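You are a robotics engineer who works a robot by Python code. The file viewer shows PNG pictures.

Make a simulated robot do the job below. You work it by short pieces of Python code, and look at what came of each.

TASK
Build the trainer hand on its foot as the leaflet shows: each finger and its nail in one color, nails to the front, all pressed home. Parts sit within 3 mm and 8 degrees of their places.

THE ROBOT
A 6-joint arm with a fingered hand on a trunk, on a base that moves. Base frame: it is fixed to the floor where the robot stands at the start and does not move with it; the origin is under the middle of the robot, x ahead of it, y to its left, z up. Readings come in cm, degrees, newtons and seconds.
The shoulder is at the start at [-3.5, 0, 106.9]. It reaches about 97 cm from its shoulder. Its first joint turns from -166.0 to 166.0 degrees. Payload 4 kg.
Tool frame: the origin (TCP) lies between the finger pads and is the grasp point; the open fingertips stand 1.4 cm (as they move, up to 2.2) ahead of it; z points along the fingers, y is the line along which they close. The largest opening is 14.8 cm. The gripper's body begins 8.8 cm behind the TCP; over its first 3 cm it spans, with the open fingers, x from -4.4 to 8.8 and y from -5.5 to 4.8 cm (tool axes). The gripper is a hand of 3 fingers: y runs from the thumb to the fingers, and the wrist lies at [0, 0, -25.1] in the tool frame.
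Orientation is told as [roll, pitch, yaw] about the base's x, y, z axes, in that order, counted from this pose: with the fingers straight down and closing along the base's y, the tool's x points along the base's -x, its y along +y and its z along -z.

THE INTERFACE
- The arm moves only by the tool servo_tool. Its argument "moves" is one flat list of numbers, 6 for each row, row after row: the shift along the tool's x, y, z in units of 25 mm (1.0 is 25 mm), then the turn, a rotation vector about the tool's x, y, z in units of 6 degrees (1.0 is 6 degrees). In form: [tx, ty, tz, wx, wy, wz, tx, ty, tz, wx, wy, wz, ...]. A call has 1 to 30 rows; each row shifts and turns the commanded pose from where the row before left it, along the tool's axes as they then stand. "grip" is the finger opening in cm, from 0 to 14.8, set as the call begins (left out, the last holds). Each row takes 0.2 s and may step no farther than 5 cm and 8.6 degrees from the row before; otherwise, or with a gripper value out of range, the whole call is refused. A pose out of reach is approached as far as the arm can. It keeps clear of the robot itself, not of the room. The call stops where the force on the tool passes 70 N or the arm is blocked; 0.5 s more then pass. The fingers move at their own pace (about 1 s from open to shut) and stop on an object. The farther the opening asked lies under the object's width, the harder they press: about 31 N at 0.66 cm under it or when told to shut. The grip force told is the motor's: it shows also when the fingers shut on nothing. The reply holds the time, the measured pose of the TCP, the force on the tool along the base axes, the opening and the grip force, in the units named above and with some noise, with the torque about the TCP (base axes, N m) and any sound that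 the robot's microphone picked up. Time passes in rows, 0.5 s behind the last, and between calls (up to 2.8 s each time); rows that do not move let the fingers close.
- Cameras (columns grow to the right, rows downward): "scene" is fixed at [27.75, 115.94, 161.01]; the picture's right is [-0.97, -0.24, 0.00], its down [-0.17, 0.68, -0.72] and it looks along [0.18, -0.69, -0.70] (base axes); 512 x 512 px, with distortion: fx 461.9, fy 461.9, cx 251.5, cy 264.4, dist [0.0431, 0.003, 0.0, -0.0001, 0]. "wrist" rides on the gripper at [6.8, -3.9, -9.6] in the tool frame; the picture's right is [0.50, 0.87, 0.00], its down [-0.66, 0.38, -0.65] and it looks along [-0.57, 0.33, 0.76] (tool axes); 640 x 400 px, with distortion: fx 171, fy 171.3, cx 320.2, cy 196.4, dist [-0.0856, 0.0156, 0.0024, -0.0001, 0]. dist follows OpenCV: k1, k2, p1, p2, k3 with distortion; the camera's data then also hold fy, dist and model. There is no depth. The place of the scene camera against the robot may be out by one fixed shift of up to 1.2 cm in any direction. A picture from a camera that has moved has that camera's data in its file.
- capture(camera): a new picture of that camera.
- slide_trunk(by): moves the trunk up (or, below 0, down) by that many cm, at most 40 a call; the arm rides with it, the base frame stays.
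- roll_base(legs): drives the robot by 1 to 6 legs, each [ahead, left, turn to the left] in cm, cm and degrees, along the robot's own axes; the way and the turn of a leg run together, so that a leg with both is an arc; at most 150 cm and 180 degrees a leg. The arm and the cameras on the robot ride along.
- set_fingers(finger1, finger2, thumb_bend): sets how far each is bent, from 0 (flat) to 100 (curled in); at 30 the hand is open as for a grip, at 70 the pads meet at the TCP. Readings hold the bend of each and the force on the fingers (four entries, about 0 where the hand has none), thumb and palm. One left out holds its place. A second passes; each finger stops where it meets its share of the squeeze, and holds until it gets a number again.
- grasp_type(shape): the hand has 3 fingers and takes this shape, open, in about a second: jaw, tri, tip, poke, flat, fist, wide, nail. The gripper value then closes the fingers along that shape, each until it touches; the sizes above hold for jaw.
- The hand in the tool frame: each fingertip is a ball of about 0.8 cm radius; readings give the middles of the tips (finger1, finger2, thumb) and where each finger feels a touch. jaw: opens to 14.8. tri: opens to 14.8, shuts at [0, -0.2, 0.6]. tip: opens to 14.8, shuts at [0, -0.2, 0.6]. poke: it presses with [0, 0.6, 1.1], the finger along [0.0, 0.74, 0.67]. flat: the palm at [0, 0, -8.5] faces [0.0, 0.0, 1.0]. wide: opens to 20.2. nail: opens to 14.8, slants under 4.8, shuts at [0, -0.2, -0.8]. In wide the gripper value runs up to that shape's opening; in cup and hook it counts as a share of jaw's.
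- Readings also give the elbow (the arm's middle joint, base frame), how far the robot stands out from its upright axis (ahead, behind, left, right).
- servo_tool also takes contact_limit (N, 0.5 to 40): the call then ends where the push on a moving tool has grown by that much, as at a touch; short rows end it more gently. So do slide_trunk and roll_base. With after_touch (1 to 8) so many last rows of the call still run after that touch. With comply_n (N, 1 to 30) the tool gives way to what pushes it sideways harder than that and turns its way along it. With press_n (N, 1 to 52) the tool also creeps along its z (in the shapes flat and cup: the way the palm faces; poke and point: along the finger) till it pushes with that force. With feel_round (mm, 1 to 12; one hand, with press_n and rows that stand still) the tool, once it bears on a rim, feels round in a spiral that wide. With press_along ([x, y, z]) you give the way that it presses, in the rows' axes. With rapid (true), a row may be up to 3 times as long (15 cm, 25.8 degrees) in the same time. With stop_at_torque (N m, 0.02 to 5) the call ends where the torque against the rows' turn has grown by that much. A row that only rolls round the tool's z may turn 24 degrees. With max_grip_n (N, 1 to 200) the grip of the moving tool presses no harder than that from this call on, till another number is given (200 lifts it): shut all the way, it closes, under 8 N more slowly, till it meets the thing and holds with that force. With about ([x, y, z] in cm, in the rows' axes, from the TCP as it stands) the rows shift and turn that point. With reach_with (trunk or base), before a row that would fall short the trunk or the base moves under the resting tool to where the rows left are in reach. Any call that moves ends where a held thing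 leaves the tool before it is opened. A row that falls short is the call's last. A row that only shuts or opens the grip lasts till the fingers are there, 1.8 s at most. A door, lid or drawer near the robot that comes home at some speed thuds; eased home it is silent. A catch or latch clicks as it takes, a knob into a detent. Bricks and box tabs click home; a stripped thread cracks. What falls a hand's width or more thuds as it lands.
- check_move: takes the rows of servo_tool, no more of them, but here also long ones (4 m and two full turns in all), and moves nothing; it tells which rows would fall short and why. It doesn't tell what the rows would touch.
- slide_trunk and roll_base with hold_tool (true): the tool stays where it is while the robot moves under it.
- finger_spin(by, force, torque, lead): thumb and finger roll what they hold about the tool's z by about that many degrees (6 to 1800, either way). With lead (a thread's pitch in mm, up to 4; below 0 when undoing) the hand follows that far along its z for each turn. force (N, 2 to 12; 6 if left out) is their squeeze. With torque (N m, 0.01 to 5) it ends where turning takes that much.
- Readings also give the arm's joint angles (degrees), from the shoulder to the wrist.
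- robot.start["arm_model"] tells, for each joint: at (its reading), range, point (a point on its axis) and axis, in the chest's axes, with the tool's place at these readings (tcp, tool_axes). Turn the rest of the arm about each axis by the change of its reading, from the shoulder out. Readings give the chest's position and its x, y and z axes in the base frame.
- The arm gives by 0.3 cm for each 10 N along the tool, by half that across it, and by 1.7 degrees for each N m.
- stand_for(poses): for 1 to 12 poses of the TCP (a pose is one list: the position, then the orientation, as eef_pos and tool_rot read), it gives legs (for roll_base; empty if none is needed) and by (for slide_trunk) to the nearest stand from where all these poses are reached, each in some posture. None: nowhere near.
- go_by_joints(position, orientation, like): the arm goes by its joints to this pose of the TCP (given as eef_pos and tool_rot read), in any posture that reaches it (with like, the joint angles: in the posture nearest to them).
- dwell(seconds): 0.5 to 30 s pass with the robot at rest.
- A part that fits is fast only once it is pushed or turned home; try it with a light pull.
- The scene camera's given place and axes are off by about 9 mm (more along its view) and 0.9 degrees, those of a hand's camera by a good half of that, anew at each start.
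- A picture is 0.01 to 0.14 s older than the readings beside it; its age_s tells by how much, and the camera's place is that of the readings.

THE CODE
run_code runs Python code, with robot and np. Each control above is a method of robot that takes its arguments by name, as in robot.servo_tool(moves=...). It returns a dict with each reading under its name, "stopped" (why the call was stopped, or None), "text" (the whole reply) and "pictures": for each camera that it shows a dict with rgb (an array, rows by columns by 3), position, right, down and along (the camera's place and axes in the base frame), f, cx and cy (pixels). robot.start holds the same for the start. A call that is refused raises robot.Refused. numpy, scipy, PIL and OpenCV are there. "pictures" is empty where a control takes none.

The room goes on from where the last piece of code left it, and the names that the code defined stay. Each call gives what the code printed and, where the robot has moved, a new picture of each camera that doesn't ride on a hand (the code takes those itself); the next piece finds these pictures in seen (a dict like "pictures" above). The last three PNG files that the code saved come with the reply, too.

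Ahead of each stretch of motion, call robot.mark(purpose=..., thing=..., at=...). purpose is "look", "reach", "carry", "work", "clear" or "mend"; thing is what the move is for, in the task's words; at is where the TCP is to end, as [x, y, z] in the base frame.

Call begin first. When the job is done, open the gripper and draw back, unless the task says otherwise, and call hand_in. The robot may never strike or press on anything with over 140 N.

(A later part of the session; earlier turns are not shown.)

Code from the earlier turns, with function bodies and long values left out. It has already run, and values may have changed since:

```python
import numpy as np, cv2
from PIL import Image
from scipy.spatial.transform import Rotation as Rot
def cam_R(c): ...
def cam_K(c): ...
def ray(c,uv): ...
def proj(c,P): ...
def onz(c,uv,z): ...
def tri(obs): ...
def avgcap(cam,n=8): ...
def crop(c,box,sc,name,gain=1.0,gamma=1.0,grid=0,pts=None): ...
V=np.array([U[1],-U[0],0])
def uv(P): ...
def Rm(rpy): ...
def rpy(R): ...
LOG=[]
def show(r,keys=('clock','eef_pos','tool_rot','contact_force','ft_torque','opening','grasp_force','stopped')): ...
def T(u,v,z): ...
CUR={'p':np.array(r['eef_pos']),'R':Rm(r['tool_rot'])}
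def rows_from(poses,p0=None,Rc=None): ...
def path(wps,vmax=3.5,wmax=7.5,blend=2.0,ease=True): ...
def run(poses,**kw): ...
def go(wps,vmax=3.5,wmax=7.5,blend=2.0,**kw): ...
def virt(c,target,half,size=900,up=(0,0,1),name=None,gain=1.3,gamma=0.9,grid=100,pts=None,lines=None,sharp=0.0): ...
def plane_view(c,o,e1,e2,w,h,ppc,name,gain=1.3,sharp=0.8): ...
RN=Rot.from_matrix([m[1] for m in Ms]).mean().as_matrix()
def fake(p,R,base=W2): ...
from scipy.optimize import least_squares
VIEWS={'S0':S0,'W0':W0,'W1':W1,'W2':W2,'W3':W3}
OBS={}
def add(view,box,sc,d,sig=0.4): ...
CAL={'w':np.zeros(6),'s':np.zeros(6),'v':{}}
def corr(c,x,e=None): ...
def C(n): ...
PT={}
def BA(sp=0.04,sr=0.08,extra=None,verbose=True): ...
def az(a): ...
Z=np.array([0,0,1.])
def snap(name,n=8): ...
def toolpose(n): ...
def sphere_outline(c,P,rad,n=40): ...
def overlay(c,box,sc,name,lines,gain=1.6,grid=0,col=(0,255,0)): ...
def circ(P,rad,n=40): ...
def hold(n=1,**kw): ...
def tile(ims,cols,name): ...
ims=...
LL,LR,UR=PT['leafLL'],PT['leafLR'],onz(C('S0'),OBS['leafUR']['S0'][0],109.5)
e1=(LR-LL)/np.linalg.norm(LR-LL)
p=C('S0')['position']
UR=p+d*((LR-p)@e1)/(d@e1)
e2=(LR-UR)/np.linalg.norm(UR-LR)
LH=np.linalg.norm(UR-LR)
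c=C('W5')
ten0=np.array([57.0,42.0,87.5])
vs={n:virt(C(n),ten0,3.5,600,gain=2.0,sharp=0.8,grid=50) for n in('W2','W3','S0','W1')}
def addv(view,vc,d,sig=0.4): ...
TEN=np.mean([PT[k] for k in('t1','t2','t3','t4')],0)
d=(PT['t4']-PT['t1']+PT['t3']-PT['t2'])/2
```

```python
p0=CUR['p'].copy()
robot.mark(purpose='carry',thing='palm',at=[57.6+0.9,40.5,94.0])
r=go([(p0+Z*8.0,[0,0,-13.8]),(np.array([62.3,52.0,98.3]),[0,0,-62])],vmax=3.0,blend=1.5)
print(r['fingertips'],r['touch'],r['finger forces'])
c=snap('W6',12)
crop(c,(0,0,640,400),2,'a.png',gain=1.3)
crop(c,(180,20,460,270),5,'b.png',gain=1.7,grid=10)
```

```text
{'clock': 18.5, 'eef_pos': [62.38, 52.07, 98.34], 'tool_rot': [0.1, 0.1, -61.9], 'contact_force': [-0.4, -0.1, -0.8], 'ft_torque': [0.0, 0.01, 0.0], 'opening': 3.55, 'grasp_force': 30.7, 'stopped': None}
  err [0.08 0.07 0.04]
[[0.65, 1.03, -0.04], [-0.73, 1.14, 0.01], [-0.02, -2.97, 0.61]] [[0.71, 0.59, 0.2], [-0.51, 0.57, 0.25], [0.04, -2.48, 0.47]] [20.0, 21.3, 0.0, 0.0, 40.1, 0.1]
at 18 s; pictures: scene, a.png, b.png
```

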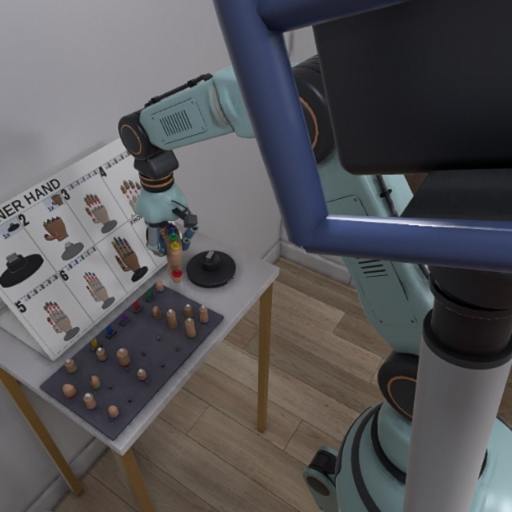

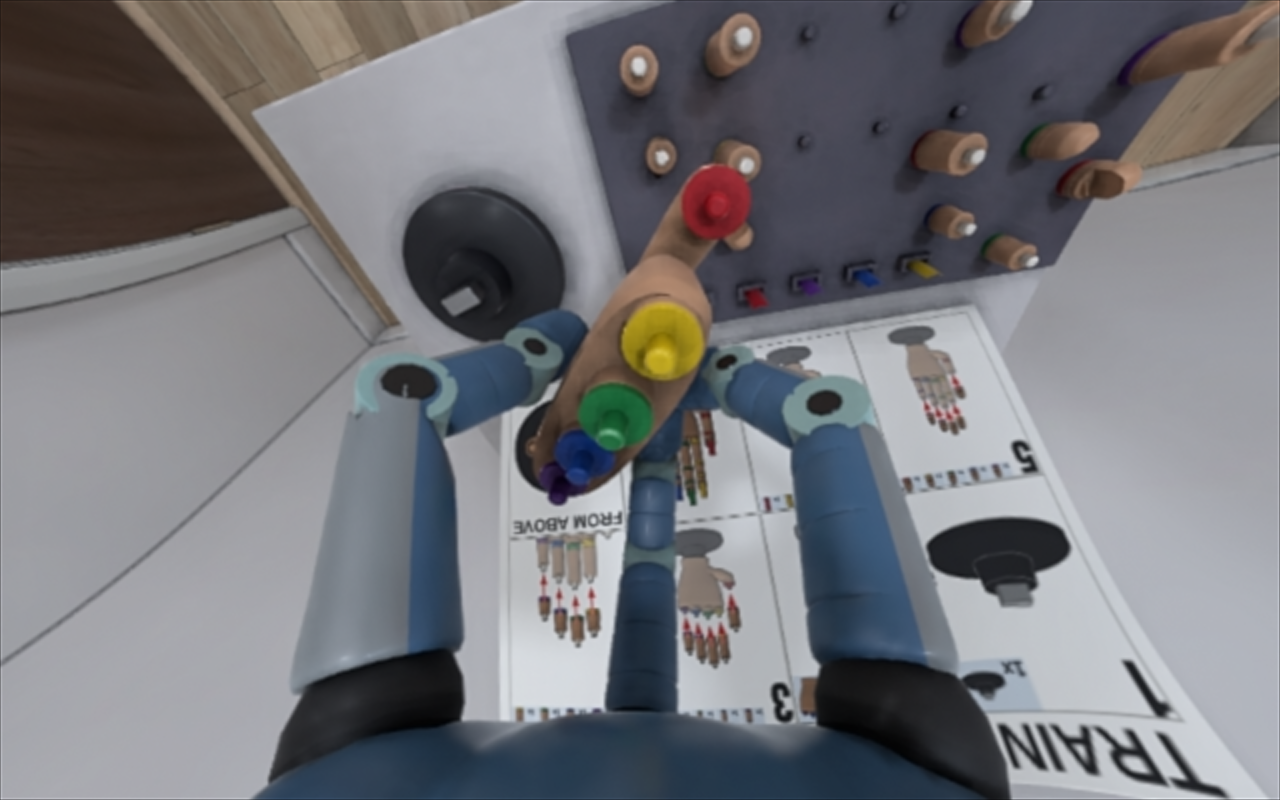

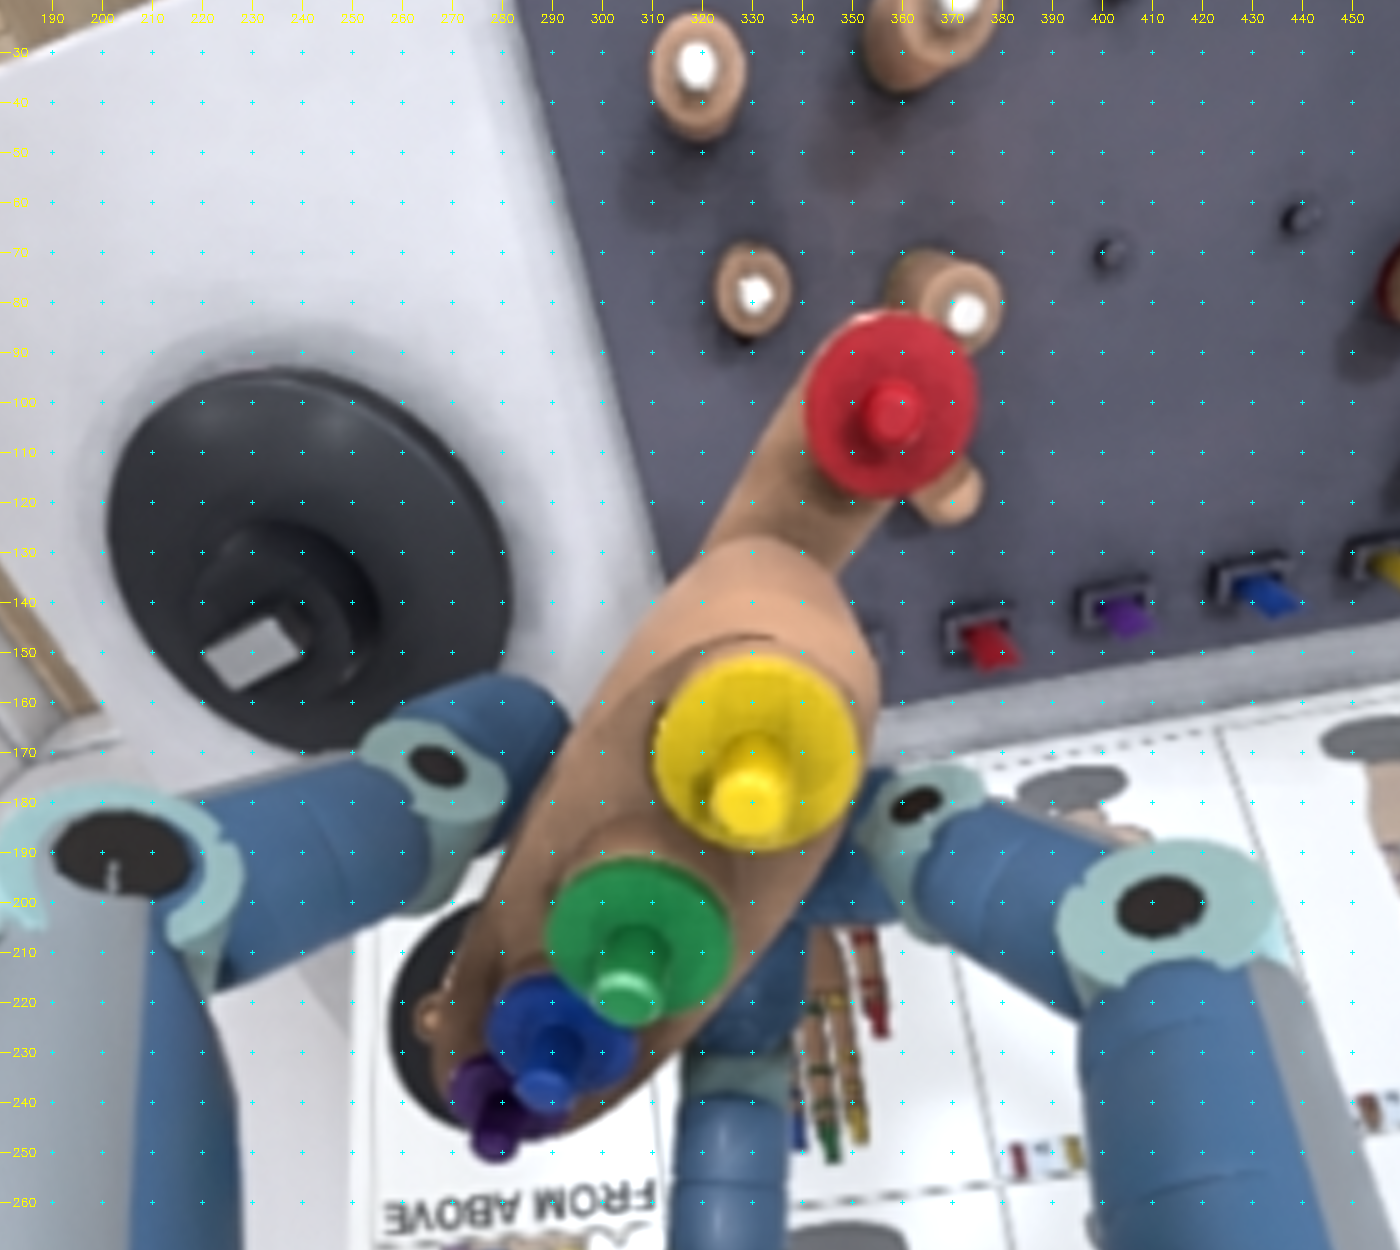

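```python
add('W6',(180,20),5,dict(proB=(697,64),midY=(754,293),proY=(966,313)))
add('W6',(180,20),5,dict(t1=(235,693),t2=(200,654),t3=(268,615),t4=(303,653)),0.5)
add('W6',(0,0),2,dict(m1=(566,34),m3=(1055,265),proG=(742,37),proR=(976,155),midB=(968,228),midG=(1031,260),midP=(1019,9),leafLL=(975,305)),0.7)
s=BA()
from scipy.ndimage import map_coordinates
def basis(a):
    a=a/np.linalg.norm(a); h=np.array([1.,0,0]) if abs(a[0])<0.9 else np.array([0,1.,0]); e1=h-a*(a@h); e1/=np.linalg.norm(e1); return a,e1,np.cross(a,e1)
def hit_cyl(o,P,cyl,eps=0.03):
    """is the sight line from o to each P blocked by cyl=(A,B,r)?"""
    A,B,r=cyl; L=np.linalg.norm(B-A); a=(B-A)/L; D=P-o; n=np.linalg.norm(D,axis=1); D=D/n[:,None]
    w=o-A; wa=w@a; Da=D@a; Dp=D-Da[:,None]*a; wp=w-wa*a
    qa=(Dp**2).sum(1)+1e-12; qb=Dp@wp; qc=wp@wp-r*r; disc=qb*qb-qa*qc; ok=disc>0; sq=np.sqrt(np.maximum(disc,0))
    t0=(-qb-sq)/qa; t1=(-qb+sq)/qa; Da=np.where(abs(Da)<1e-9,1e-9,Da); s0=-wa/Da; s1=(L-wa)/Da
    lo=np.maximum(t0,np.minimum(s0,s1)); hi=np.minimum(t1,np.maximum(s0,s1))
    return ok&(lo<hi)&(lo<n-eps)&(hi>0)
def cyl_edges(o,A,B,r,parts='tbs',r2=None,n=24,ns=8,srange=(0.08,0.92)):
    """A bottom, B top. t: far top rim, n: near top rim, b: near bottom rim, s: sides. returns points, tangents"""
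    r2=r if r2 is None else r2
    a=(B-A)/np.linalg.norm(B-A); w=o-(A+B)/2; wp=w-a*(w@a); d=np.linalg.norm(wp); e1=wp/d; e2=np.cross(a,e1)
    ph=np.arccos(min(r/d,0.999)); P=[];Tn=[]
    def arc(Cn,rr,t0,t1):
        t=np.linspace(t0,t1,n+2)[1:-1]; P.append(Cn+rr*(np.outer(np.cos(t),e1)+np.outer(np.sin(t),e2))); Tn.append(np.outer(-np.sin(t),e1)+np.outer(np.cos(t),e2))
    if 't' in parts: arc(B,r2,ph,2*np.pi-ph)
    if 'n' in parts: arc(B,r2,-ph,ph)
    if 'b' in parts: arc(A,r,-ph,ph)
    if 's' in parts:
        for sg in(1,-1):
            e=np.cos(ph)*e1+sg*np.sin(ph)*e2; t=np.linspace(*srange,ns)[:,None]; P.append((A+r*e)*(1-t)+(B+r2*e)*t); Tn.append(np.tile(-sg*a,(ns,1)))
    return np.vstack(P),np.vstack(Tn)
def prep(c):
    if '_g' not in c: c['_g']=np.sqrt(np.maximum(c['rgb'].astype(np.float64),0))*16
    return c['_g']
def find_edges(c,q,nrm,w,sig=None):
    g=prep(c); t=np.arange(-w-1,w+1.01,0.25); X=q[:,None,0]+t*nrm[:,None,0]; Y=q[:,None,1]+t*nrm[:,None,1]
    pr=np.stack([map_coordinates(g[...,k],[Y,X],order=1,mode='nearest') for k in range(3)],-1)
    lum=pr.mean(-1,keepdims=True); pr=lum+2.0*(pr-lum)
    gr=np.linalg.norm(pr[:,8:]-pr[:,:-8],axis=-1)/2; tt=t[4:-4]
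    sc=gr*np.exp(-0.5*(tt/(sig or w))**2); i=np.clip(sc.argmax(1),1,len(tt)-2); k=np.arange(len(q))
    for _ in range(3): i=np.clip(i+np.where(gr[k,i+1]>gr[k,i],1,np.where(gr[k,i-1]>gr[k,i],-1,0)),1,len(tt)-2)
    y0,y1,y2=gr[k,i-1],gr[k,i],gr[k,i+1]; den=y0-2*y1+y2; off=np.where(den<-1e-9,0.5*(y0-y2)/np.where(den<-1e-9,den,-1),0)
    ok=(y1>=y0)&(y1>=y2)&(q[:,0]>3)&(q[:,0]<g.shape[1]-4)&(q[:,1]>3)&(q[:,1]<g.shape[0]-4)
    return tt[i]+0.25*np.clip(off,-1,1),y1*ok
def fit_edges(model,x0,cams,prior=None,ws=(4,3,2,1.5,1.5),gmin=5,verbose=True):
    """model(x,i,cam)->(P,Tn,vis)"""
    x=np.array(x0,float)
    for w in ws:
        dat=[]
        for i,c in enumerate(cams):
            P,Tn,vis=model(x,i,c); q=proj(c,P); t=proj(c,P+0.01*Tn)-q; t/=np.linalg.norm(t,axis=1)[:,None]+1e-12; nrm=np.c_[t[:,1],-t[:,0]]
            d,g=find_edges(c,q,nrm,w); wt=vis*(g>gmin)*np.minimum(g/15,1); dat.append((q+d[:,None]*nrm,nrm,wt))
        def f(y):
            out=[]
            for i,c in enumerate(cams):
                e=((proj(c,model(y,i,c)[0])-dat[i][0])*dat[i][1]).sum(1)/0.35; k=max(1.0,w/2)
                out.append(np.sign(e)*k*np.sqrt(np.log1p((e/k)**2))*dat[i][2])
            if prior: out.append(prior(y))
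            return np.concatenate(out)
        s=least_squares(f,x,max_nfev=15,diff_step=None); x=s.x
    sd=np.sqrt(np.diag(np.linalg.pinv(s.jac.T@s.jac)))
    res=[((proj(c,model(x,i,c)[0])-dat[i][0])*dat[i][1]).sum(1)[dat[i][2]>0] for i,c in enumerate(cams)]
    if verbose: print('n',[len(e) for e in res],'mad',[round(float(np.median(abs(e))),2) if len(e) else None for e in res])
    return x,sd,dat
def draw_fit(model,x,cams,dat,target,half,size=450,gain=1.7,up=Z):
    ims=[]
    for i,c in enumerate(cams):
        v=virt(c,target[i] if np.ndim(target)==2 else target,half,size,up=up,gain=gain,grid=0,sharp=0.5); o=v['img']; P,_,vis=model(x,i,c)
        for q,k in zip(proj(v,P),vis):
            if k: cv2.circle(o,(int(q[0]*8),int(q[1]*8)),10,(0,255,0),-1,cv2.LINE_AA,3)
        ims.append(o)
    return ims
KEYS=['pR','pY','pG','pB','pP']
def palm_cyls(x,pose=None):
    # x: centre xy, azimuth, s_thumb, spacing, 5 z, 5 r, thickness, peg r, peg h
    s=np.array([x[3],1.5*x[4],0.5*x[4],-0.5*x[4],-1.5*x[4]]); out=[]
    Rp,tp=(Rot.from_euler('z',x[2],degrees=True).as_matrix(),np.array([x[0],x[1],82.9])) if pose is None else pose
    for k in range(5):
        P=np.array([s[k],0,x[5+k]]); out.append((Rp@(P-Z*x[15])+tp,Rp@P+tp,x[10+k])); out.append((Rp@P+tp,Rp@(P+Z*x[17])+tp,x[16]))
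    return out
def cyls_model(cy,c,ns=2):
    o=c['position']; Ps=[];Ts=[];Vs=[]
    for j,(A,B,r) in enumerate(cy):
        P,Tn=cyl_edges(o,A,B,r,'tb' if j%2==0 else 'ts',n=20 if j%2==0 else 8,ns=3); vis=np.ones(len(P),bool)
        for m,(A2,B2,r2) in enumerate(cy):
            if m!=j: vis&=~hit_cyl(o,P,(A2,B2,r2+0.08))
        if j%2: # peg outline only where it stands out from its own disc
            D=P-o; vis&=~hit_cyl(o,P+D*0.3,(cy[j-1][0],cy[j-1][1],cy[j-1][2]+0.05))
        Ps.append(P);Ts.append(Tn);Vs.append(vis)
    return np.vstack(Ps),np.vstack(Ts),np.concatenate(Vs)
pc=np.mean([tri([(C(v),o[0]) for v,o in OBS[k].items()])[0] for k in KEYS[1:]],0)
x0=np.r_[pc[0],pc[1],166.2,6.0,2.21,[PT[k][2]-82.9+0.08 for k in KEYS],1.05,.95,.95,.92,.85,0.2,0.31,0.75]
cams=[C('W3'),C('W4'),C('S0')]
mod=lambda x,i,c:cyls_model(palm_cyls(x),c)
xp,sd,dat=fit_edges(mod,x0,cams,prior=lambda y:(y[15:]-x0[15:])/0.1,ws=(2,1.5,1.5))
print(np.round(xp,3));print(np.round(sd,3))
tile(draw_fit(mod,xp,cams,dat,np.array([61.5,65.5,92]),6,700,up=V),2,'a.png')
```

```text
wrist [ 0.02   0.22   0.129 -0.094 -0.343 -0.309] +- [0.083 0.222 0.257 0.132 0.088 0.111]  tool shift [-0.207  0.142 -0.047] +- [0.083 0.089 0.328]
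scene [-1.25  0.28  0.41  0.73  0.11  0.43]
S0 23 rms 0.22 [0. 0. 0. 0. 0. 0.]
W0 3 rms 0.43 [-0.    0.01 -0.    0.02  0.03  0.04]
W1 13 rms 0.25 [ 0.   -0.01  0.01 -0.04 -0.02 -0.03]
W2 17 rms 0.21 [-0.04 -0.   -0.01  0.01  0.04 -0.12]
W3 22 rms 0.28 [0.   0.06 0.   0.06 0.01 0.07]
W4 15 rms 0.14 [-0.04 -0.04  0.02 -0.02  0.02 -0.  ]
W5 8 rms 0.21 [ 0.07  0.01  0.01  0.02 -0.07  0.04]
W6 15 rms 0.42 [ 0.01 -0.02 -0.03 -0.07  0.03 -0.  ]
n [179, 190, 180] mad [0.22, 0.2, 0.22]
[6.29960e+01 6.53650e+01 1.66227e+02 5.96600e+00 2.19200e+00 5.72200e+00
 1.07000e+01 1.10630e+01 1.06000e+01 1.00630e+01 1.03600e+00 9.16000e-01
 9.13000e-01 8.67000e-01 8.09000e-01 1.37000e-01 3.09000e-01 7.13000e-01]
[0.008 0.004 0.061 0.011 0.007 0.027 0.025 0.02  0.023 0.026 0.006 0.006
 0.007 0.007 0.009 0.025 0.041 0.056]
at 18 s; pictures: a.png
```

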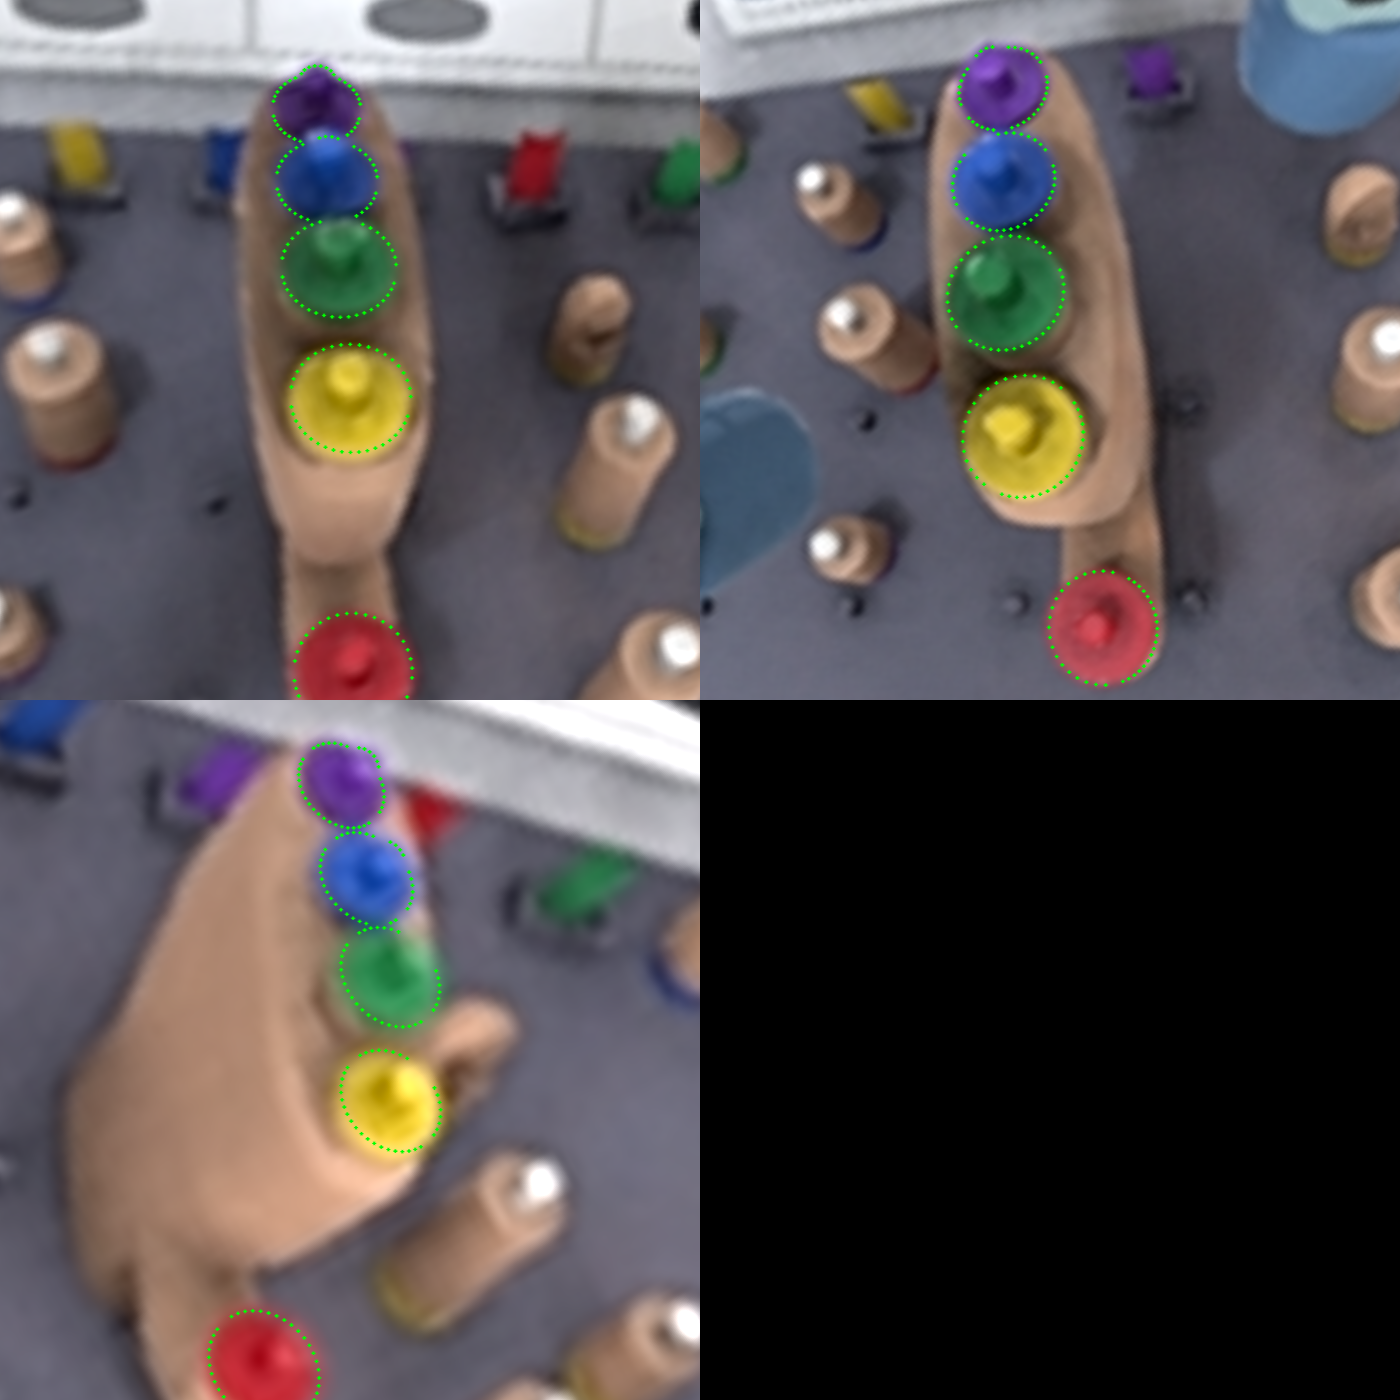

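```python
LEAF=dict(o=None)
def leaf_frame():
    ks=[k for k in PT if k.startswith('L_')]
    if len(ks)<10:
        LL,LR=PT['leafLL'],PT['leafLR']; e1=(LR-LL)/np.linalg.norm(LR-LL); n=np.cross(Z,e1); n/=np.linalg.norm(n); n*=np.sign(n@V)
        e2=-(n*np.cos(np.radians(60))+Z*np.sin(np.radians(60))); e2-=e1*(e1@e2); e2/=np.linalg.norm(e2); return LL-e2*30,e1,e2
    P=np.array([PT[k] for k in ks]); m=P.mean(0); n=np.linalg.svd(P-m)[2][2]
    o,e1,e2=LEAF['f']; o=o-n*((o-m)@n); e1=e1-n*(n@e1); e1/=np.linalg.norm(e1); e2=e2-n*(n@e2); e2-=e1*(e1@e2); e2/=np.linalg.norm(e2); return o,e1,e2
PPC=12
def rect(c,f):
    o,e1,e2=f; xx,yy=np.meshgrid(np.arange(42*PPC)/PPC,np.arange(30*PPC)/PPC); P=(o+xx[...,None]*e1+yy[...,None]*e2).reshape(-1,3)
    q=(P-c['position'])@cam_R(c); m=proj(c,P).reshape(*xx.shape,2).astype(np.float32); h,w=c['rgb'].shape[:2]
    ok=((q[:,2]>0)&(np.hypot(q[:,0],q[:,1])/np.maximum(q[:,2],1e-6)<2.3)).reshape(xx.shape)&(m[...,0]>2)&(m[...,0]<w-3)&(m[...,1]>2)&(m[...,1]<h-3)
    g=cv2.remap(c['rgb'].mean(2).astype(np.float32),m[...,0],m[...,1],cv2.INTER_CUBIC)
    return cv2.GaussianBlur(g,(0,0),2.0),ok
def leaf_match(names,h=20,sr=8):
    f=LEAF['f']=leaf_frame(); o,e1,e2=f; cs=C('S0'); ref,okr=rect(cs,f)
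    if 'pts' not in LEAF:
        msk=cv2.erode(okr.astype(np.uint8),np.ones((2*h+3,2*h+3))); msk[:h+sr+1]=0;msk[-h-sr-1:]=0;msk[:,:h+sr+1]=0;msk[:,-h-sr-1:]=0
        p=cv2.goodFeaturesToTrack(ref,60,0.03,30,mask=msk,blockSize=21).reshape(-1,2); LEAF['pts']=[proj(cs,o+e1*a/PPC+e2*b/PPC) for a,b in p]
    n=np.cross(e1,e2)
    for nm in names:
        c=C(nm); im,ok=rect(c,f); cnt=0
        for j,q in enumerate(LEAF['pts']):
            d=ray(cs,q); P=cs['position']+d*((o-cs['position'])@n)/(d@n); a,b=(P-o)@e1*PPC,(P-o)@e2*PPC; ia,ib=int(round(a)),int(round(b)); k='L_%d'%j
            if k in OBS: OBS[k].pop(nm,None)
            if ia<h+sr or ib<h+sr or ia+h+sr>=im.shape[1] or ib+h+sr>=im.shape[0] or not ok[ib-h-3:ib+h+4,ia-h-3:ia+h+4].all(): continue
            m=cv2.matchTemplate(im[ib-h-sr:ib+h+sr+1,ia-h-sr:ia+h+sr+1],ref[ib-h:ib+h+1,ia-h:ia+h+1],cv2.TM_CCOEFF_NORMED); y,x=np.unravel_index(m.argmax(),m.shape)
            if m[y,x]<0.95 or min(x,y)==0 or max(x,y)==2*sr: continue
            g=np.array([m[y,x+1]-m[y,x-1],m[y+1,x]-m[y-1,x]])/2; H=np.array([[m[y,x+1]+m[y,x-1]-2*m[y,x],(m[y+1,x+1]+m[y-1,x-1]-m[y+1,x-1]-m[y-1,x+1])/4],[0,m[y+1,x]+m[y-1,x]-2*m[y,x]]]); H[1,0]=H[0,1]
            dd=-np.linalg.solve(H,g)
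            if abs(dd).max()>1: continue
            Q=P+e1*(x-sr+dd[0])/PPC+e2*(y-sr+dd[1])/PPC; sc=np.linalg.norm(proj(c,Q+0.1*e1)-proj(c,Q))*10
            OBS.setdefault(k,{})['S0']=(q,0.2); OBS[k][nm]=(proj(c,Q),max(0.15,0.025*sc)); cnt+=1
        print(nm,cnt,end='; ')
    print()
for it in range(2):
    leaf_match(['W0','W1','W2','W3','W4','W5','W6']); s=BA(verbose=it==1)
for k in('m1','m2','m3','t1','t2','t3','t4'): print(k,np.round(PT[k],2))
```

```text
W0 33; W1 31; W2 25; W3 25; W4 21; W5 14; W6 19; 
W0 33; W1 31; W2 24; W3 25; W4 20; W5 14; W6 19; 
wrist [ 0.133  0.286  0.19   0.114 -0.337 -0.399] +- [0.064 0.217 0.252 0.08  0.066 0.081]  tool shift [-0.229  0.285 -0.044] +- [0.066 0.065 0.326]
scene [-1.55  0.27  0.3   0.69  0.26  0.25]
S0 72 rms 0.13 [0. 0. 0. 0. 0. 0.]
W0 36 rms 0.14 [-0.01  0.   -0.01  0.    0.05  0.04]
W1 44 rms 0.15 [ 0.01 -0.02  0.   -0.   -0.02 -0.05]
W2 41 rms 0.17 [-0.05  0.02 -0.01  0.04  0.06 -0.1 ]
W3 47 rms 0.24 [ 0.01  0.05 -0.01  0.09  0.02  0.1 ]
W4 35 rms 0.19 [-0.03 -0.04  0.03 -0.03  0.02 -0.01]
W5 22 rms 0.2 [ 0.06  0.01  0.03 -0.03 -0.13 -0.02]
W6 34 rms 0.31 [ 0.01 -0.03 -0.03 -0.08  0.04  0.04]
m1 [50.7  54.52 83.12]
m2 [61.55 85.6  82.94]
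m3 [79.69 79.19 83.17]
t1 [58.37 39.58 87.81]
t2 [57.16 39.75 87.84]
t3 [57.46 42.12 87.83]
t4 [58.59 42.13 87.97]
at 18 s; pictures: none, as the robot has not moved
```

```python
for n in('W4','W5','W6'):
    p,R=toolpose(n); v=VIEWS[n]; print(n,np.round(p-v['cmd'][0],2),np.round(np.array(v['rd']['eef_pos'])-v['cmd'][0],2),np.round(rpy(R)-rpy(v['cmd'][1]),2),np.round(np.array(v['rd']['tool_rot'])-rpy(v['cmd'][1]),2))
cams=[C('W3'),C('W4'),C('S0')]
x0=xp.copy(); pc=np.mean([PT[k] for k in KEYS[1:]],0); x0[:2]=pc[:2]
xp,sd,dat=fit_edges(mod,x0,cams,prior=lambda y:(y[15:]-np.array([0.2,0.31,0.75]))/0.1,ws=(2,1.5,1.5)); print(np.round(xp,3))
VIEWS['S6']=avgcap('scene',12)
def pose6(y): return Rot.from_rotvec(y[3:],degrees=True).as_matrix()@Rb, tb+y[:3]
p5,R5=toolpose('W5'); p6,R6=toolpose('W6')
Rb=R6@R5.T@Rot.from_euler('z',xp[2],degrees=True).as_matrix(); tb=p6+R6@R5.T@(np.array([xp[0],xp[1],82.9])-p5)
c=C('W6')
q=np.array([[891,404],[757,750],[638,935],[561,1033],[510,1092]]); q=np.array([180,20])+(q+0.5)/5-0.5
qt=np.array([[897,409],[752,802],[627,998],[543,1092],[496,1143]]); qt=np.array([180,20])+(qt+0.5)/5-0.5
def f(y):
    cy=palm_cyls(xp,pose6(y)); return np.r_[(proj(c,np.array([k[1] for k in cy[::2]]))-q).ravel(),(proj(c,np.array([k[1] for k in cy[1::2]]))-qt).ravel()]
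s=least_squares(f,np.zeros(6)); print(np.round(s.x,2),np.round(s.fun,1))
modp=lambda y,i,c:cyls_model(palm_cyls(xp,pose6(y)),c)
cams=[c]
y,sd,dat=fit_edges(modp,s.x,cams,ws=(2,1.5,1.5)); print(np.round(y,2),np.round(sd,3))
Rp,tp=pose6(y); print('bottom in tool',R6.T@(tp-p6),'axes in tool',np.round(R6.T@Rp,3))
tile(draw_fit(modp,y,[c,C('S6')],dat,tp+Rp@np.array([1,0,8]),7,700,up=V),2,'a.png')
```

```text
W4 [-0.03 -0.05  0.07] [0.03 0.07 0.05] [-0.25  0.05 -0.24] [-0.2   0.   -0.19]
W5 [-0.2  -0.18  0.01] [ 0.06 -0.07 -0.02] [-0.33  0.    0.09] [-0.2   0.    0.04]
W6 [-0.08  0.1   0.14] [0.08 0.07 0.04] [ 0.04  0.27 -0.04] [0.1 0.1 0.1]
n [180, 190, 183] mad [0.23, 0.2, 0.23]
[6.30280e+01 6.54870e+01 1.66363e+02 5.98400e+00 2.19700e+00 5.69200e+00
 1.06810e+01 1.10250e+01 1.05440e+01 9.99500e+00 1.03900e+00 9.16000e-01
 9.16000e-01 8.68000e-01 8.13000e-01 1.25000e-01 3.06000e-01 7.27000e-01]
[ 0.53  0.17  0.2   1.61 -6.59  0.86] [ 0.1 -0.5 -0.1  1.3  0.1  1.4  0.2  0.5 -0.3  1.3 -0.  -0.1  0.  -0.8
 -0.3 -1.   0.8 -1.8 -0.5 -0.3]
n [173] mad [0.3]
[ 0.57  0.02  0.25  1.11 -6.71  0.27] [0.017 0.015 0.009 0.083 0.089 0.093]
bottom in tool [-0.60075494  0.20385982  7.15919315] axes in tool [[ 0.999 -0.01   0.037]
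 [-0.005 -0.993 -0.118]
 [ 0.038  0.118 -0.992]]
at 18 s; pictures: a.png
```

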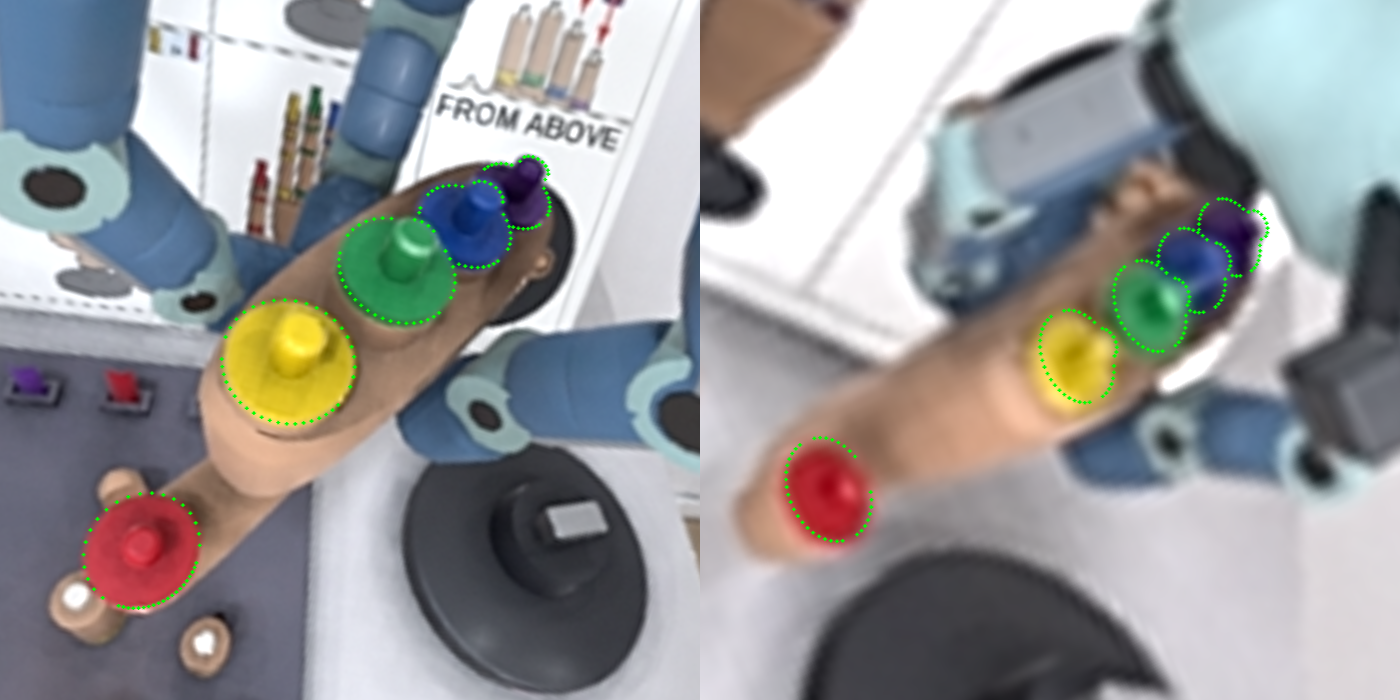

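```python
import copy
CALb=copy.deepcopy(CAL); PTb=copy.deepcopy(PT)
VIEWS['W0']['rd']=robot.start; VIEWS['W1']['rd']=LOG[0]; VIEWS['W2']['rd']=LOG[1]; VIEWS['W3']['rd']=LOG[2]
s=BA(sp=0.2,sr=0.3)
for n in('W0','W1','W2','W3','W4','W5','W6'):
    v=VIEWS[n]; c=C(n); R=Rm(v['rd']['tool_rot']); p=np.array(v['rd']['eef_pos'])
    print(n,'given cam in tool',np.round(R.T@(v['position']-p),2),np.round(Rot.from_matrix(RN.T@R.T@cam_R(v)).as_rotvec(degrees=True),2),' fitted',np.round(R.T@(c['position']-p),2),np.round(Rot.from_matrix(RN.T@R.T@cam_R(c)).as_rotvec(degrees=True),2))
CAL=CALb; PT=PTb
```

```text
wrist [ 0.086  0.14   0.059  0.004 -0.119 -0.31 ] +- [0.211 0.267 0.285 0.195 0.179 0.196]  tool shift [-0.082  0.147 -0.047] +- [0.21  0.213 0.328]
scene [-1.13  0.07  0.33  0.52  0.09  0.3 ]
S0 72 rms 0.13 [0. 0. 0. 0. 0. 0.]
W0 36 rms 0.13 [-0.03  0.01 -0.03 -0.03  0.07  0.02]
W1 44 rms 0.15 [-0.   -0.06  0.09 -0.03 -0.04 -0.07]
W2 41 rms 0.17 [-0.07  0.    0.03  0.02  0.07 -0.08]
W3 47 rms 0.24 [ 0.    0.07 -0.    0.06  0.01  0.12]
W4 35 rms 0.19 [-0.04  0.01  0.03 -0.04 -0.01  0.04]
W5 22 rms 0.2 [ 0.06  0.1  -0.01 -0.09 -0.24 -0.  ]
W6 34 rms 0.3 [ 0.03 -0.14 -0.09 -0.01  0.12  0.08]
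W0 given cam in tool [ 6.74 -3.81 -9.66] [-0.04 -0.07  0.11]  fitted [ 6.69 -3.66 -9.68] [ 0.04 -0.17 -0.21]
W1 given cam in tool [ 6.7  -3.67 -9.64] [ 0.11 -0.02 -0.08]  fitted [ 6.61 -3.58 -9.77] [ 0.08 -0.21 -0.36]
W2 given cam in tool [ 6.66 -3.8  -9.71] [-0.07  0.09 -0.03]  fitted [ 6.64 -3.69 -9.78] [ 0.01 -0.07 -0.27]
W3 given cam in tool [ 6.68 -4.01 -9.73] [0.03 0.02 0.  ]  fitted [ 6.63 -3.79 -9.77] [ 0.04  0.03 -0.36]
W4 given cam in tool [ 6.72 -3.87 -9.7 ] [ 0.07 -0.05  0.02]  fitted [ 6.68 -3.72 -9.78] [ 0.08 -0.17 -0.34]
W5 given cam in tool [ 6.91 -3.92 -9.71] [ 0.06 -0.05 -0.11]  fitted [ 6.8  -3.65 -9.74] [-0.14 -0.29 -0.52]
W6 given cam in tool [ 6.78 -3.86 -9.79] [ 0.18 -0.07  0.13]  fitted [ 6.56 -3.76 -9.75] [ 0.27 -0.18 -0.29]
at 18 s; pictures: none, as the robot has not moved
```

```python
Rpt,tpt=R6.T@Rp,R6.T@(tp-p6)
TEN=np.mean([PT[k] for k in('t1','t2','t3','t4')],0); d=(PT['t4']-PT['t1']+PT['t3']-PT['t2'])/2; TAZ=np.degrees(np.arctan2(d[1],d[0])); print(TEN,TAZ)
def Rz(a): return Rot.from_euler('z',a,degrees=True).as_matrix()
def tool_for(Rw,tw,Rt,tt):
    R=Rw@Rt.T; return tw-R@tt,R
p,R=tool_for(Rz(TAZ),TEN+np.array([2.8,1.2,2.0]),Rpt,tpt); print(p,rpy(R))
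print(proj(fake(p,R),[PT[k] for k in('t1','t2','t3','t4')]))
r=go([(p,R)],vmax=3.0)
print(r['fingertips'],r['touch'],r['finger forces'])
c=snap('W7',12); VIEWS['S7']=avgcap('scene',8)
crop(c,(0,0,640,400),2,'a.png',gain=1.3)
crop(c,(180,20,460,270),5,'b.png',gain=1.7,grid=10)
```

```text
[57.8950097  40.89251705 87.86208239] 83.90403078723115
[61.37230422 42.34964834 97.01272344] [ -6.78203795   2.14194634 -96.64072932]
[[294.44834121 155.76475187]
 [285.52982464 150.68960983]
 [294.15150856 133.79480547]
 [303.12811804 138.08508382]]
{'clock': 20.1, 'eef_pos': [61.51, 42.28, 97.06], 'tool_rot': [-6.8, 2.0, -96.7], 'contact_force': [-0.6, 0.0, -0.5], 'ft_torque': [0.01, 0.0, -0.02], 'opening': 3.48, 'grasp_force': 30.8, 'stopped': None}
  err [ 0.14 -0.07  0.05]
[[0.65, 1.03, -0.04], [-0.73, 1.14, 0.01], [-0.04, -2.72, 0.56]] [[0.71, 0.62, 0.21], [-0.67, 0.6, 0.26], [-0.04, -2.41, 0.54]] [20.4, 20.3, 0.0, 0.1, 39.9, 0.0]
at 20 s; pictures: scene, a.png, b.png
```

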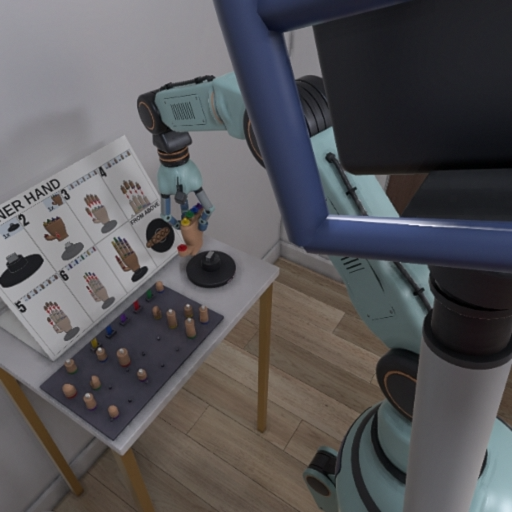

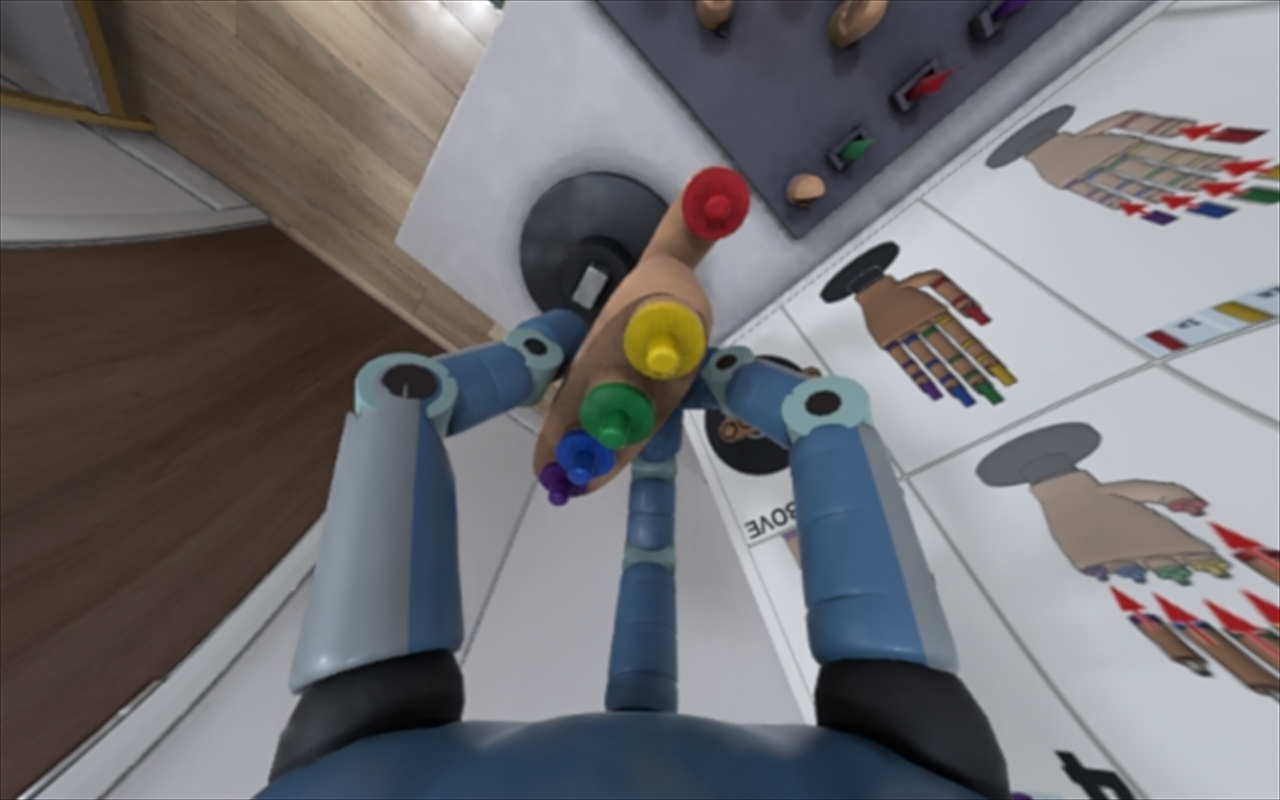

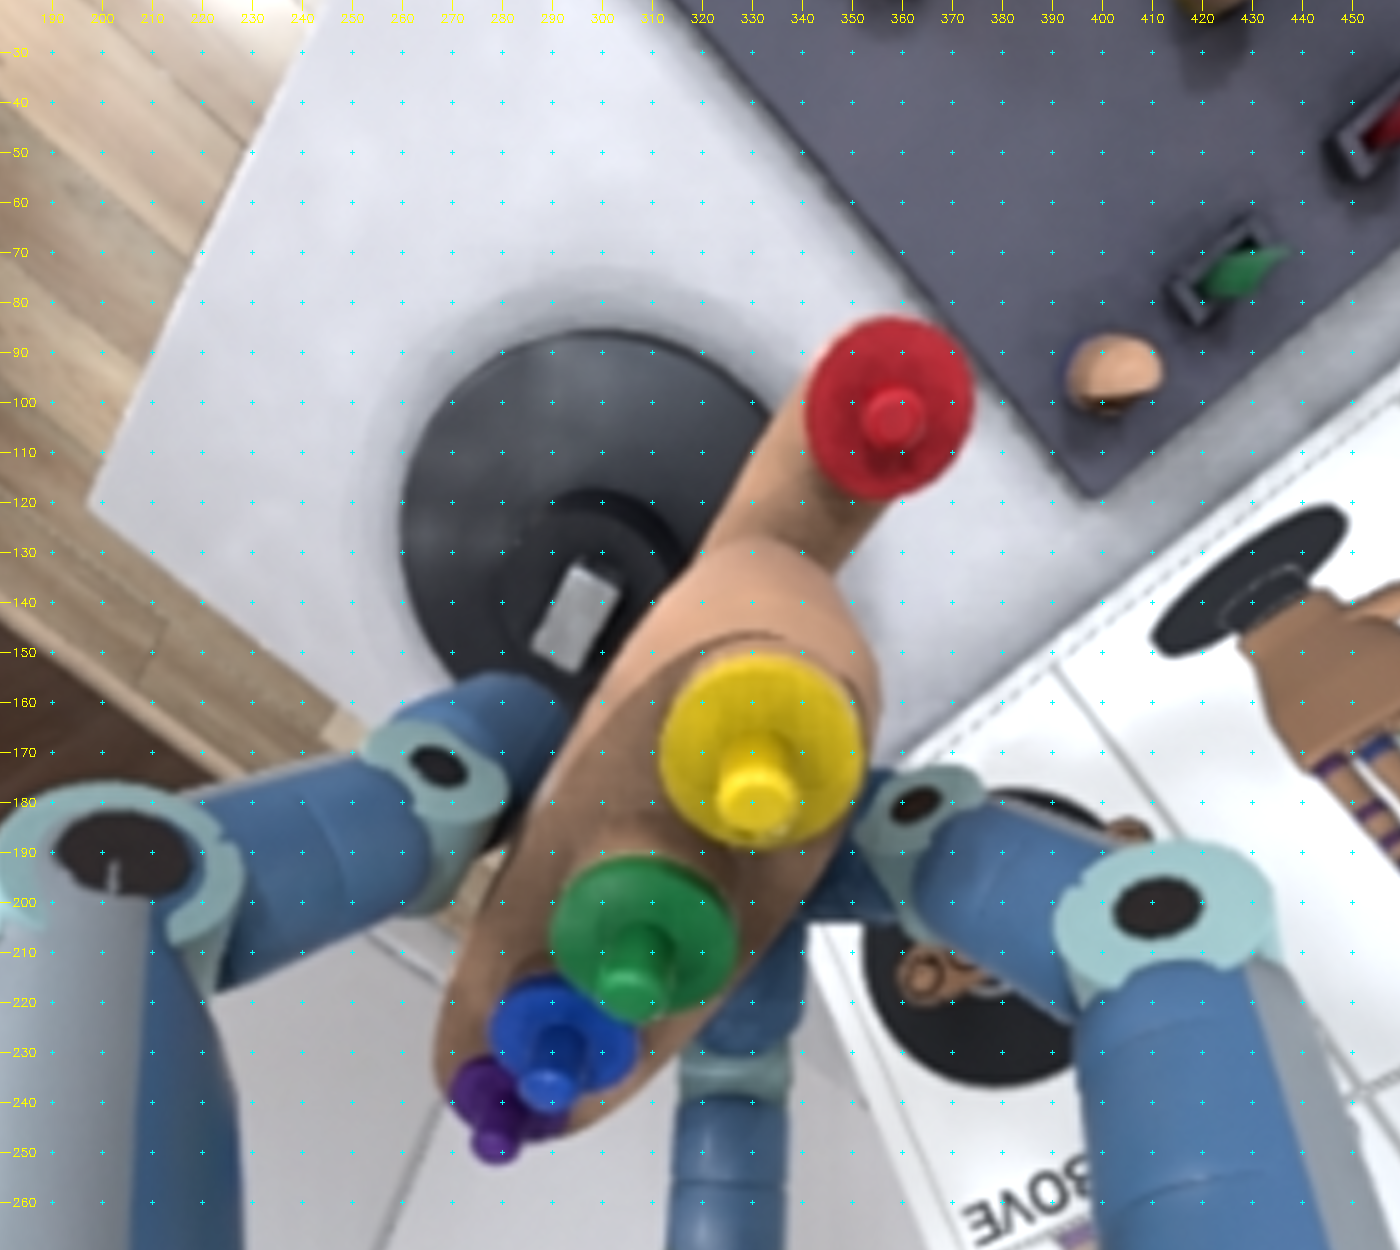

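```python
add('W7',(180,20),5,dict(t1=(573,675),t2=(529,648),t3=(576,564),t4=(622,590)),0.4)
leaf_match(['W7']); s=BA(sp=0.07,sr=0.1)
def rect_edges(x,n=10):
    e1=az(x[3]);e2=az(x[3]+90);P=[];Tn=[]; t=np.linspace(-0.75,0.75,n)[:,None]
    for sg in(1,-1):
        P.append(x[:3]+sg*e2*x[5]/2+t*e1*x[4]/2);Tn.append(np.tile(e1,(n,1)))
        P.append(x[:3]+sg*e1*x[4]/2+t[::2]*e2*x[5]/2*0.8);Tn.append(np.tile(e2,(len(t[::2]),1)))
    P=np.vstack(P); return P,np.vstack(Tn),np.ones(len(P),bool)
TEN=np.mean([PT[k] for k in('t1','t2','t3','t4')],0)
cams=[C('W7'),C('W6'),C('W3')]
modt=lambda x,i,c:rect_edges(x)
xt,sd,dat=fit_edges(modt,np.r_[TEN,84,2.4,1.15],cams,ws=(2,1.5,1.5)); print(np.round(xt,2),np.round(sd,3))
ims=draw_fit(modt,xt,cams,dat,xt[:3],2.5,450,up=V)
xt7,sd,dat=fit_edges(modt,xt,cams[:1],prior=lambda y:(y[2:3]-xt[2])/0.001,ws=(1.5,1.5)); print(np.round(xt7,2),np.round(sd,3))
cams=[C('W3'),C('W4'),C('S0')]
x0=xp.copy(); pc=np.mean([PT[k] for k in KEYS[1:]],0); x0[:2]=pc[:2]
xp,sd,dat=fit_edges(mod,x0,cams,prior=lambda y:(y[15:]-np.array([0.2,0.31,0.75]))/0.1,ws=(2,1.5,1.5)); print(np.round(xp,3))
p7,R7=toolpose('W7'); Rb=R7@Rpt; tb=p7+R7@tpt
y,sd,dat=fit_edges(modp,np.zeros(6),[C('W7')],ws=(3,2,1.5,1.5)); print(np.round(y,2),np.round(sd,3))
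Rp,tp=pose6(y); print(tp,Rot.from_matrix(Rp).as_euler('xyz',degrees=True))
ims+=draw_fit(modp,y,[C('W7'),C('S7')],dat,tp+Rp@np.array([1,0,6]),8,450,up=V)
ims.append(virt(C('S7'),tp+Z*2,8,450,gain=1.5,grid=0,lines=[tp+(np.c_[2.7*np.cos(np.linspace(0,6.3,40)),1.6*np.sin(np.linspace(0,6.3,40)),np.zeros(40)])@Rp.T])['img'])
tile(ims,3,'a.png')
print(PT['m1'],PT['m2'],PT['m3'])
```

```text
W7 9; 
wrist [ 0.097  0.196  0.127  0.141 -0.247 -0.375] +- [0.072 0.211 0.242 0.079 0.079 0.091]  tool shift [-0.152  0.199 -0.032] +- [0.069 0.071 0.314]
scene [-1.41  0.2   0.33  0.63  0.24  0.22]
S0 72 rms 0.13 [0. 0. 0. 0. 0. 0.]
W0 36 rms 0.14 [-0.02  0.01 -0.    0.01  0.04  0.03]
W1 44 rms 0.16 [ 0.01 -0.04  0.03 -0.02 -0.03 -0.07]
W2 41 rms 0.18 [-0.06  0.01 -0.01  0.02  0.06 -0.09]
W3 47 rms 0.24 [ 0.01  0.06 -0.02  0.07  0.02  0.1 ]
W4 35 rms 0.19 [-0.04 -0.02  0.02 -0.01  0.03  0.01]
W5 22 rms 0.21 [ 0.05  0.04  0.01 -0.02 -0.13 -0.03]
W6 34 rms 0.31 [ 0.02 -0.09 -0.08 -0.11  0.07  0.04]
W7 13 rms 0.17 [ 0.01  0.03  0.05  0.04 -0.05  0.01]
n [30, 30, 30] mad [0.07, 0.08, 0.27]
[57.79 40.92 87.83 82.07  2.46  1.29] [0.007 0.02  0.023 0.615 0.022 0.013]
n [30] mad [0.07]
[57.78 40.93 87.83 82.4   2.47  1.3 ] [0.01  0.015 0.001 0.902 0.03  0.019]
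n [181, 191, 182] mad [0.24, 0.2, 0.23]
[6.2929e+01 6.5470e+01 1.6639e+02 6.0000e+00 2.1990e+00 5.6520e+00
 1.0629e+01 1.0974e+01 1.0492e+01 9.9410e+00 1.0400e+00 9.1800e-01
 9.1700e-01 8.7000e-01 8.1500e-01 1.1900e-01 3.0800e-01 7.2000e-01]
n [171] mad [0.22]
[-0.    0.1   0.08 -0.34  0.03  0.11] [0.019 0.01  0.008 0.063 0.102 0.072]
[60.54834104 42.29258752 90.00945434] [ 0.08851094  0.32713539 84.01099331]
[50.59069535 54.51119368 83.07747399] [61.41568259 85.60187454 82.92998275] [79.56894929 79.19822504 83.14363577]
at 20 s; pictures: a.png
```

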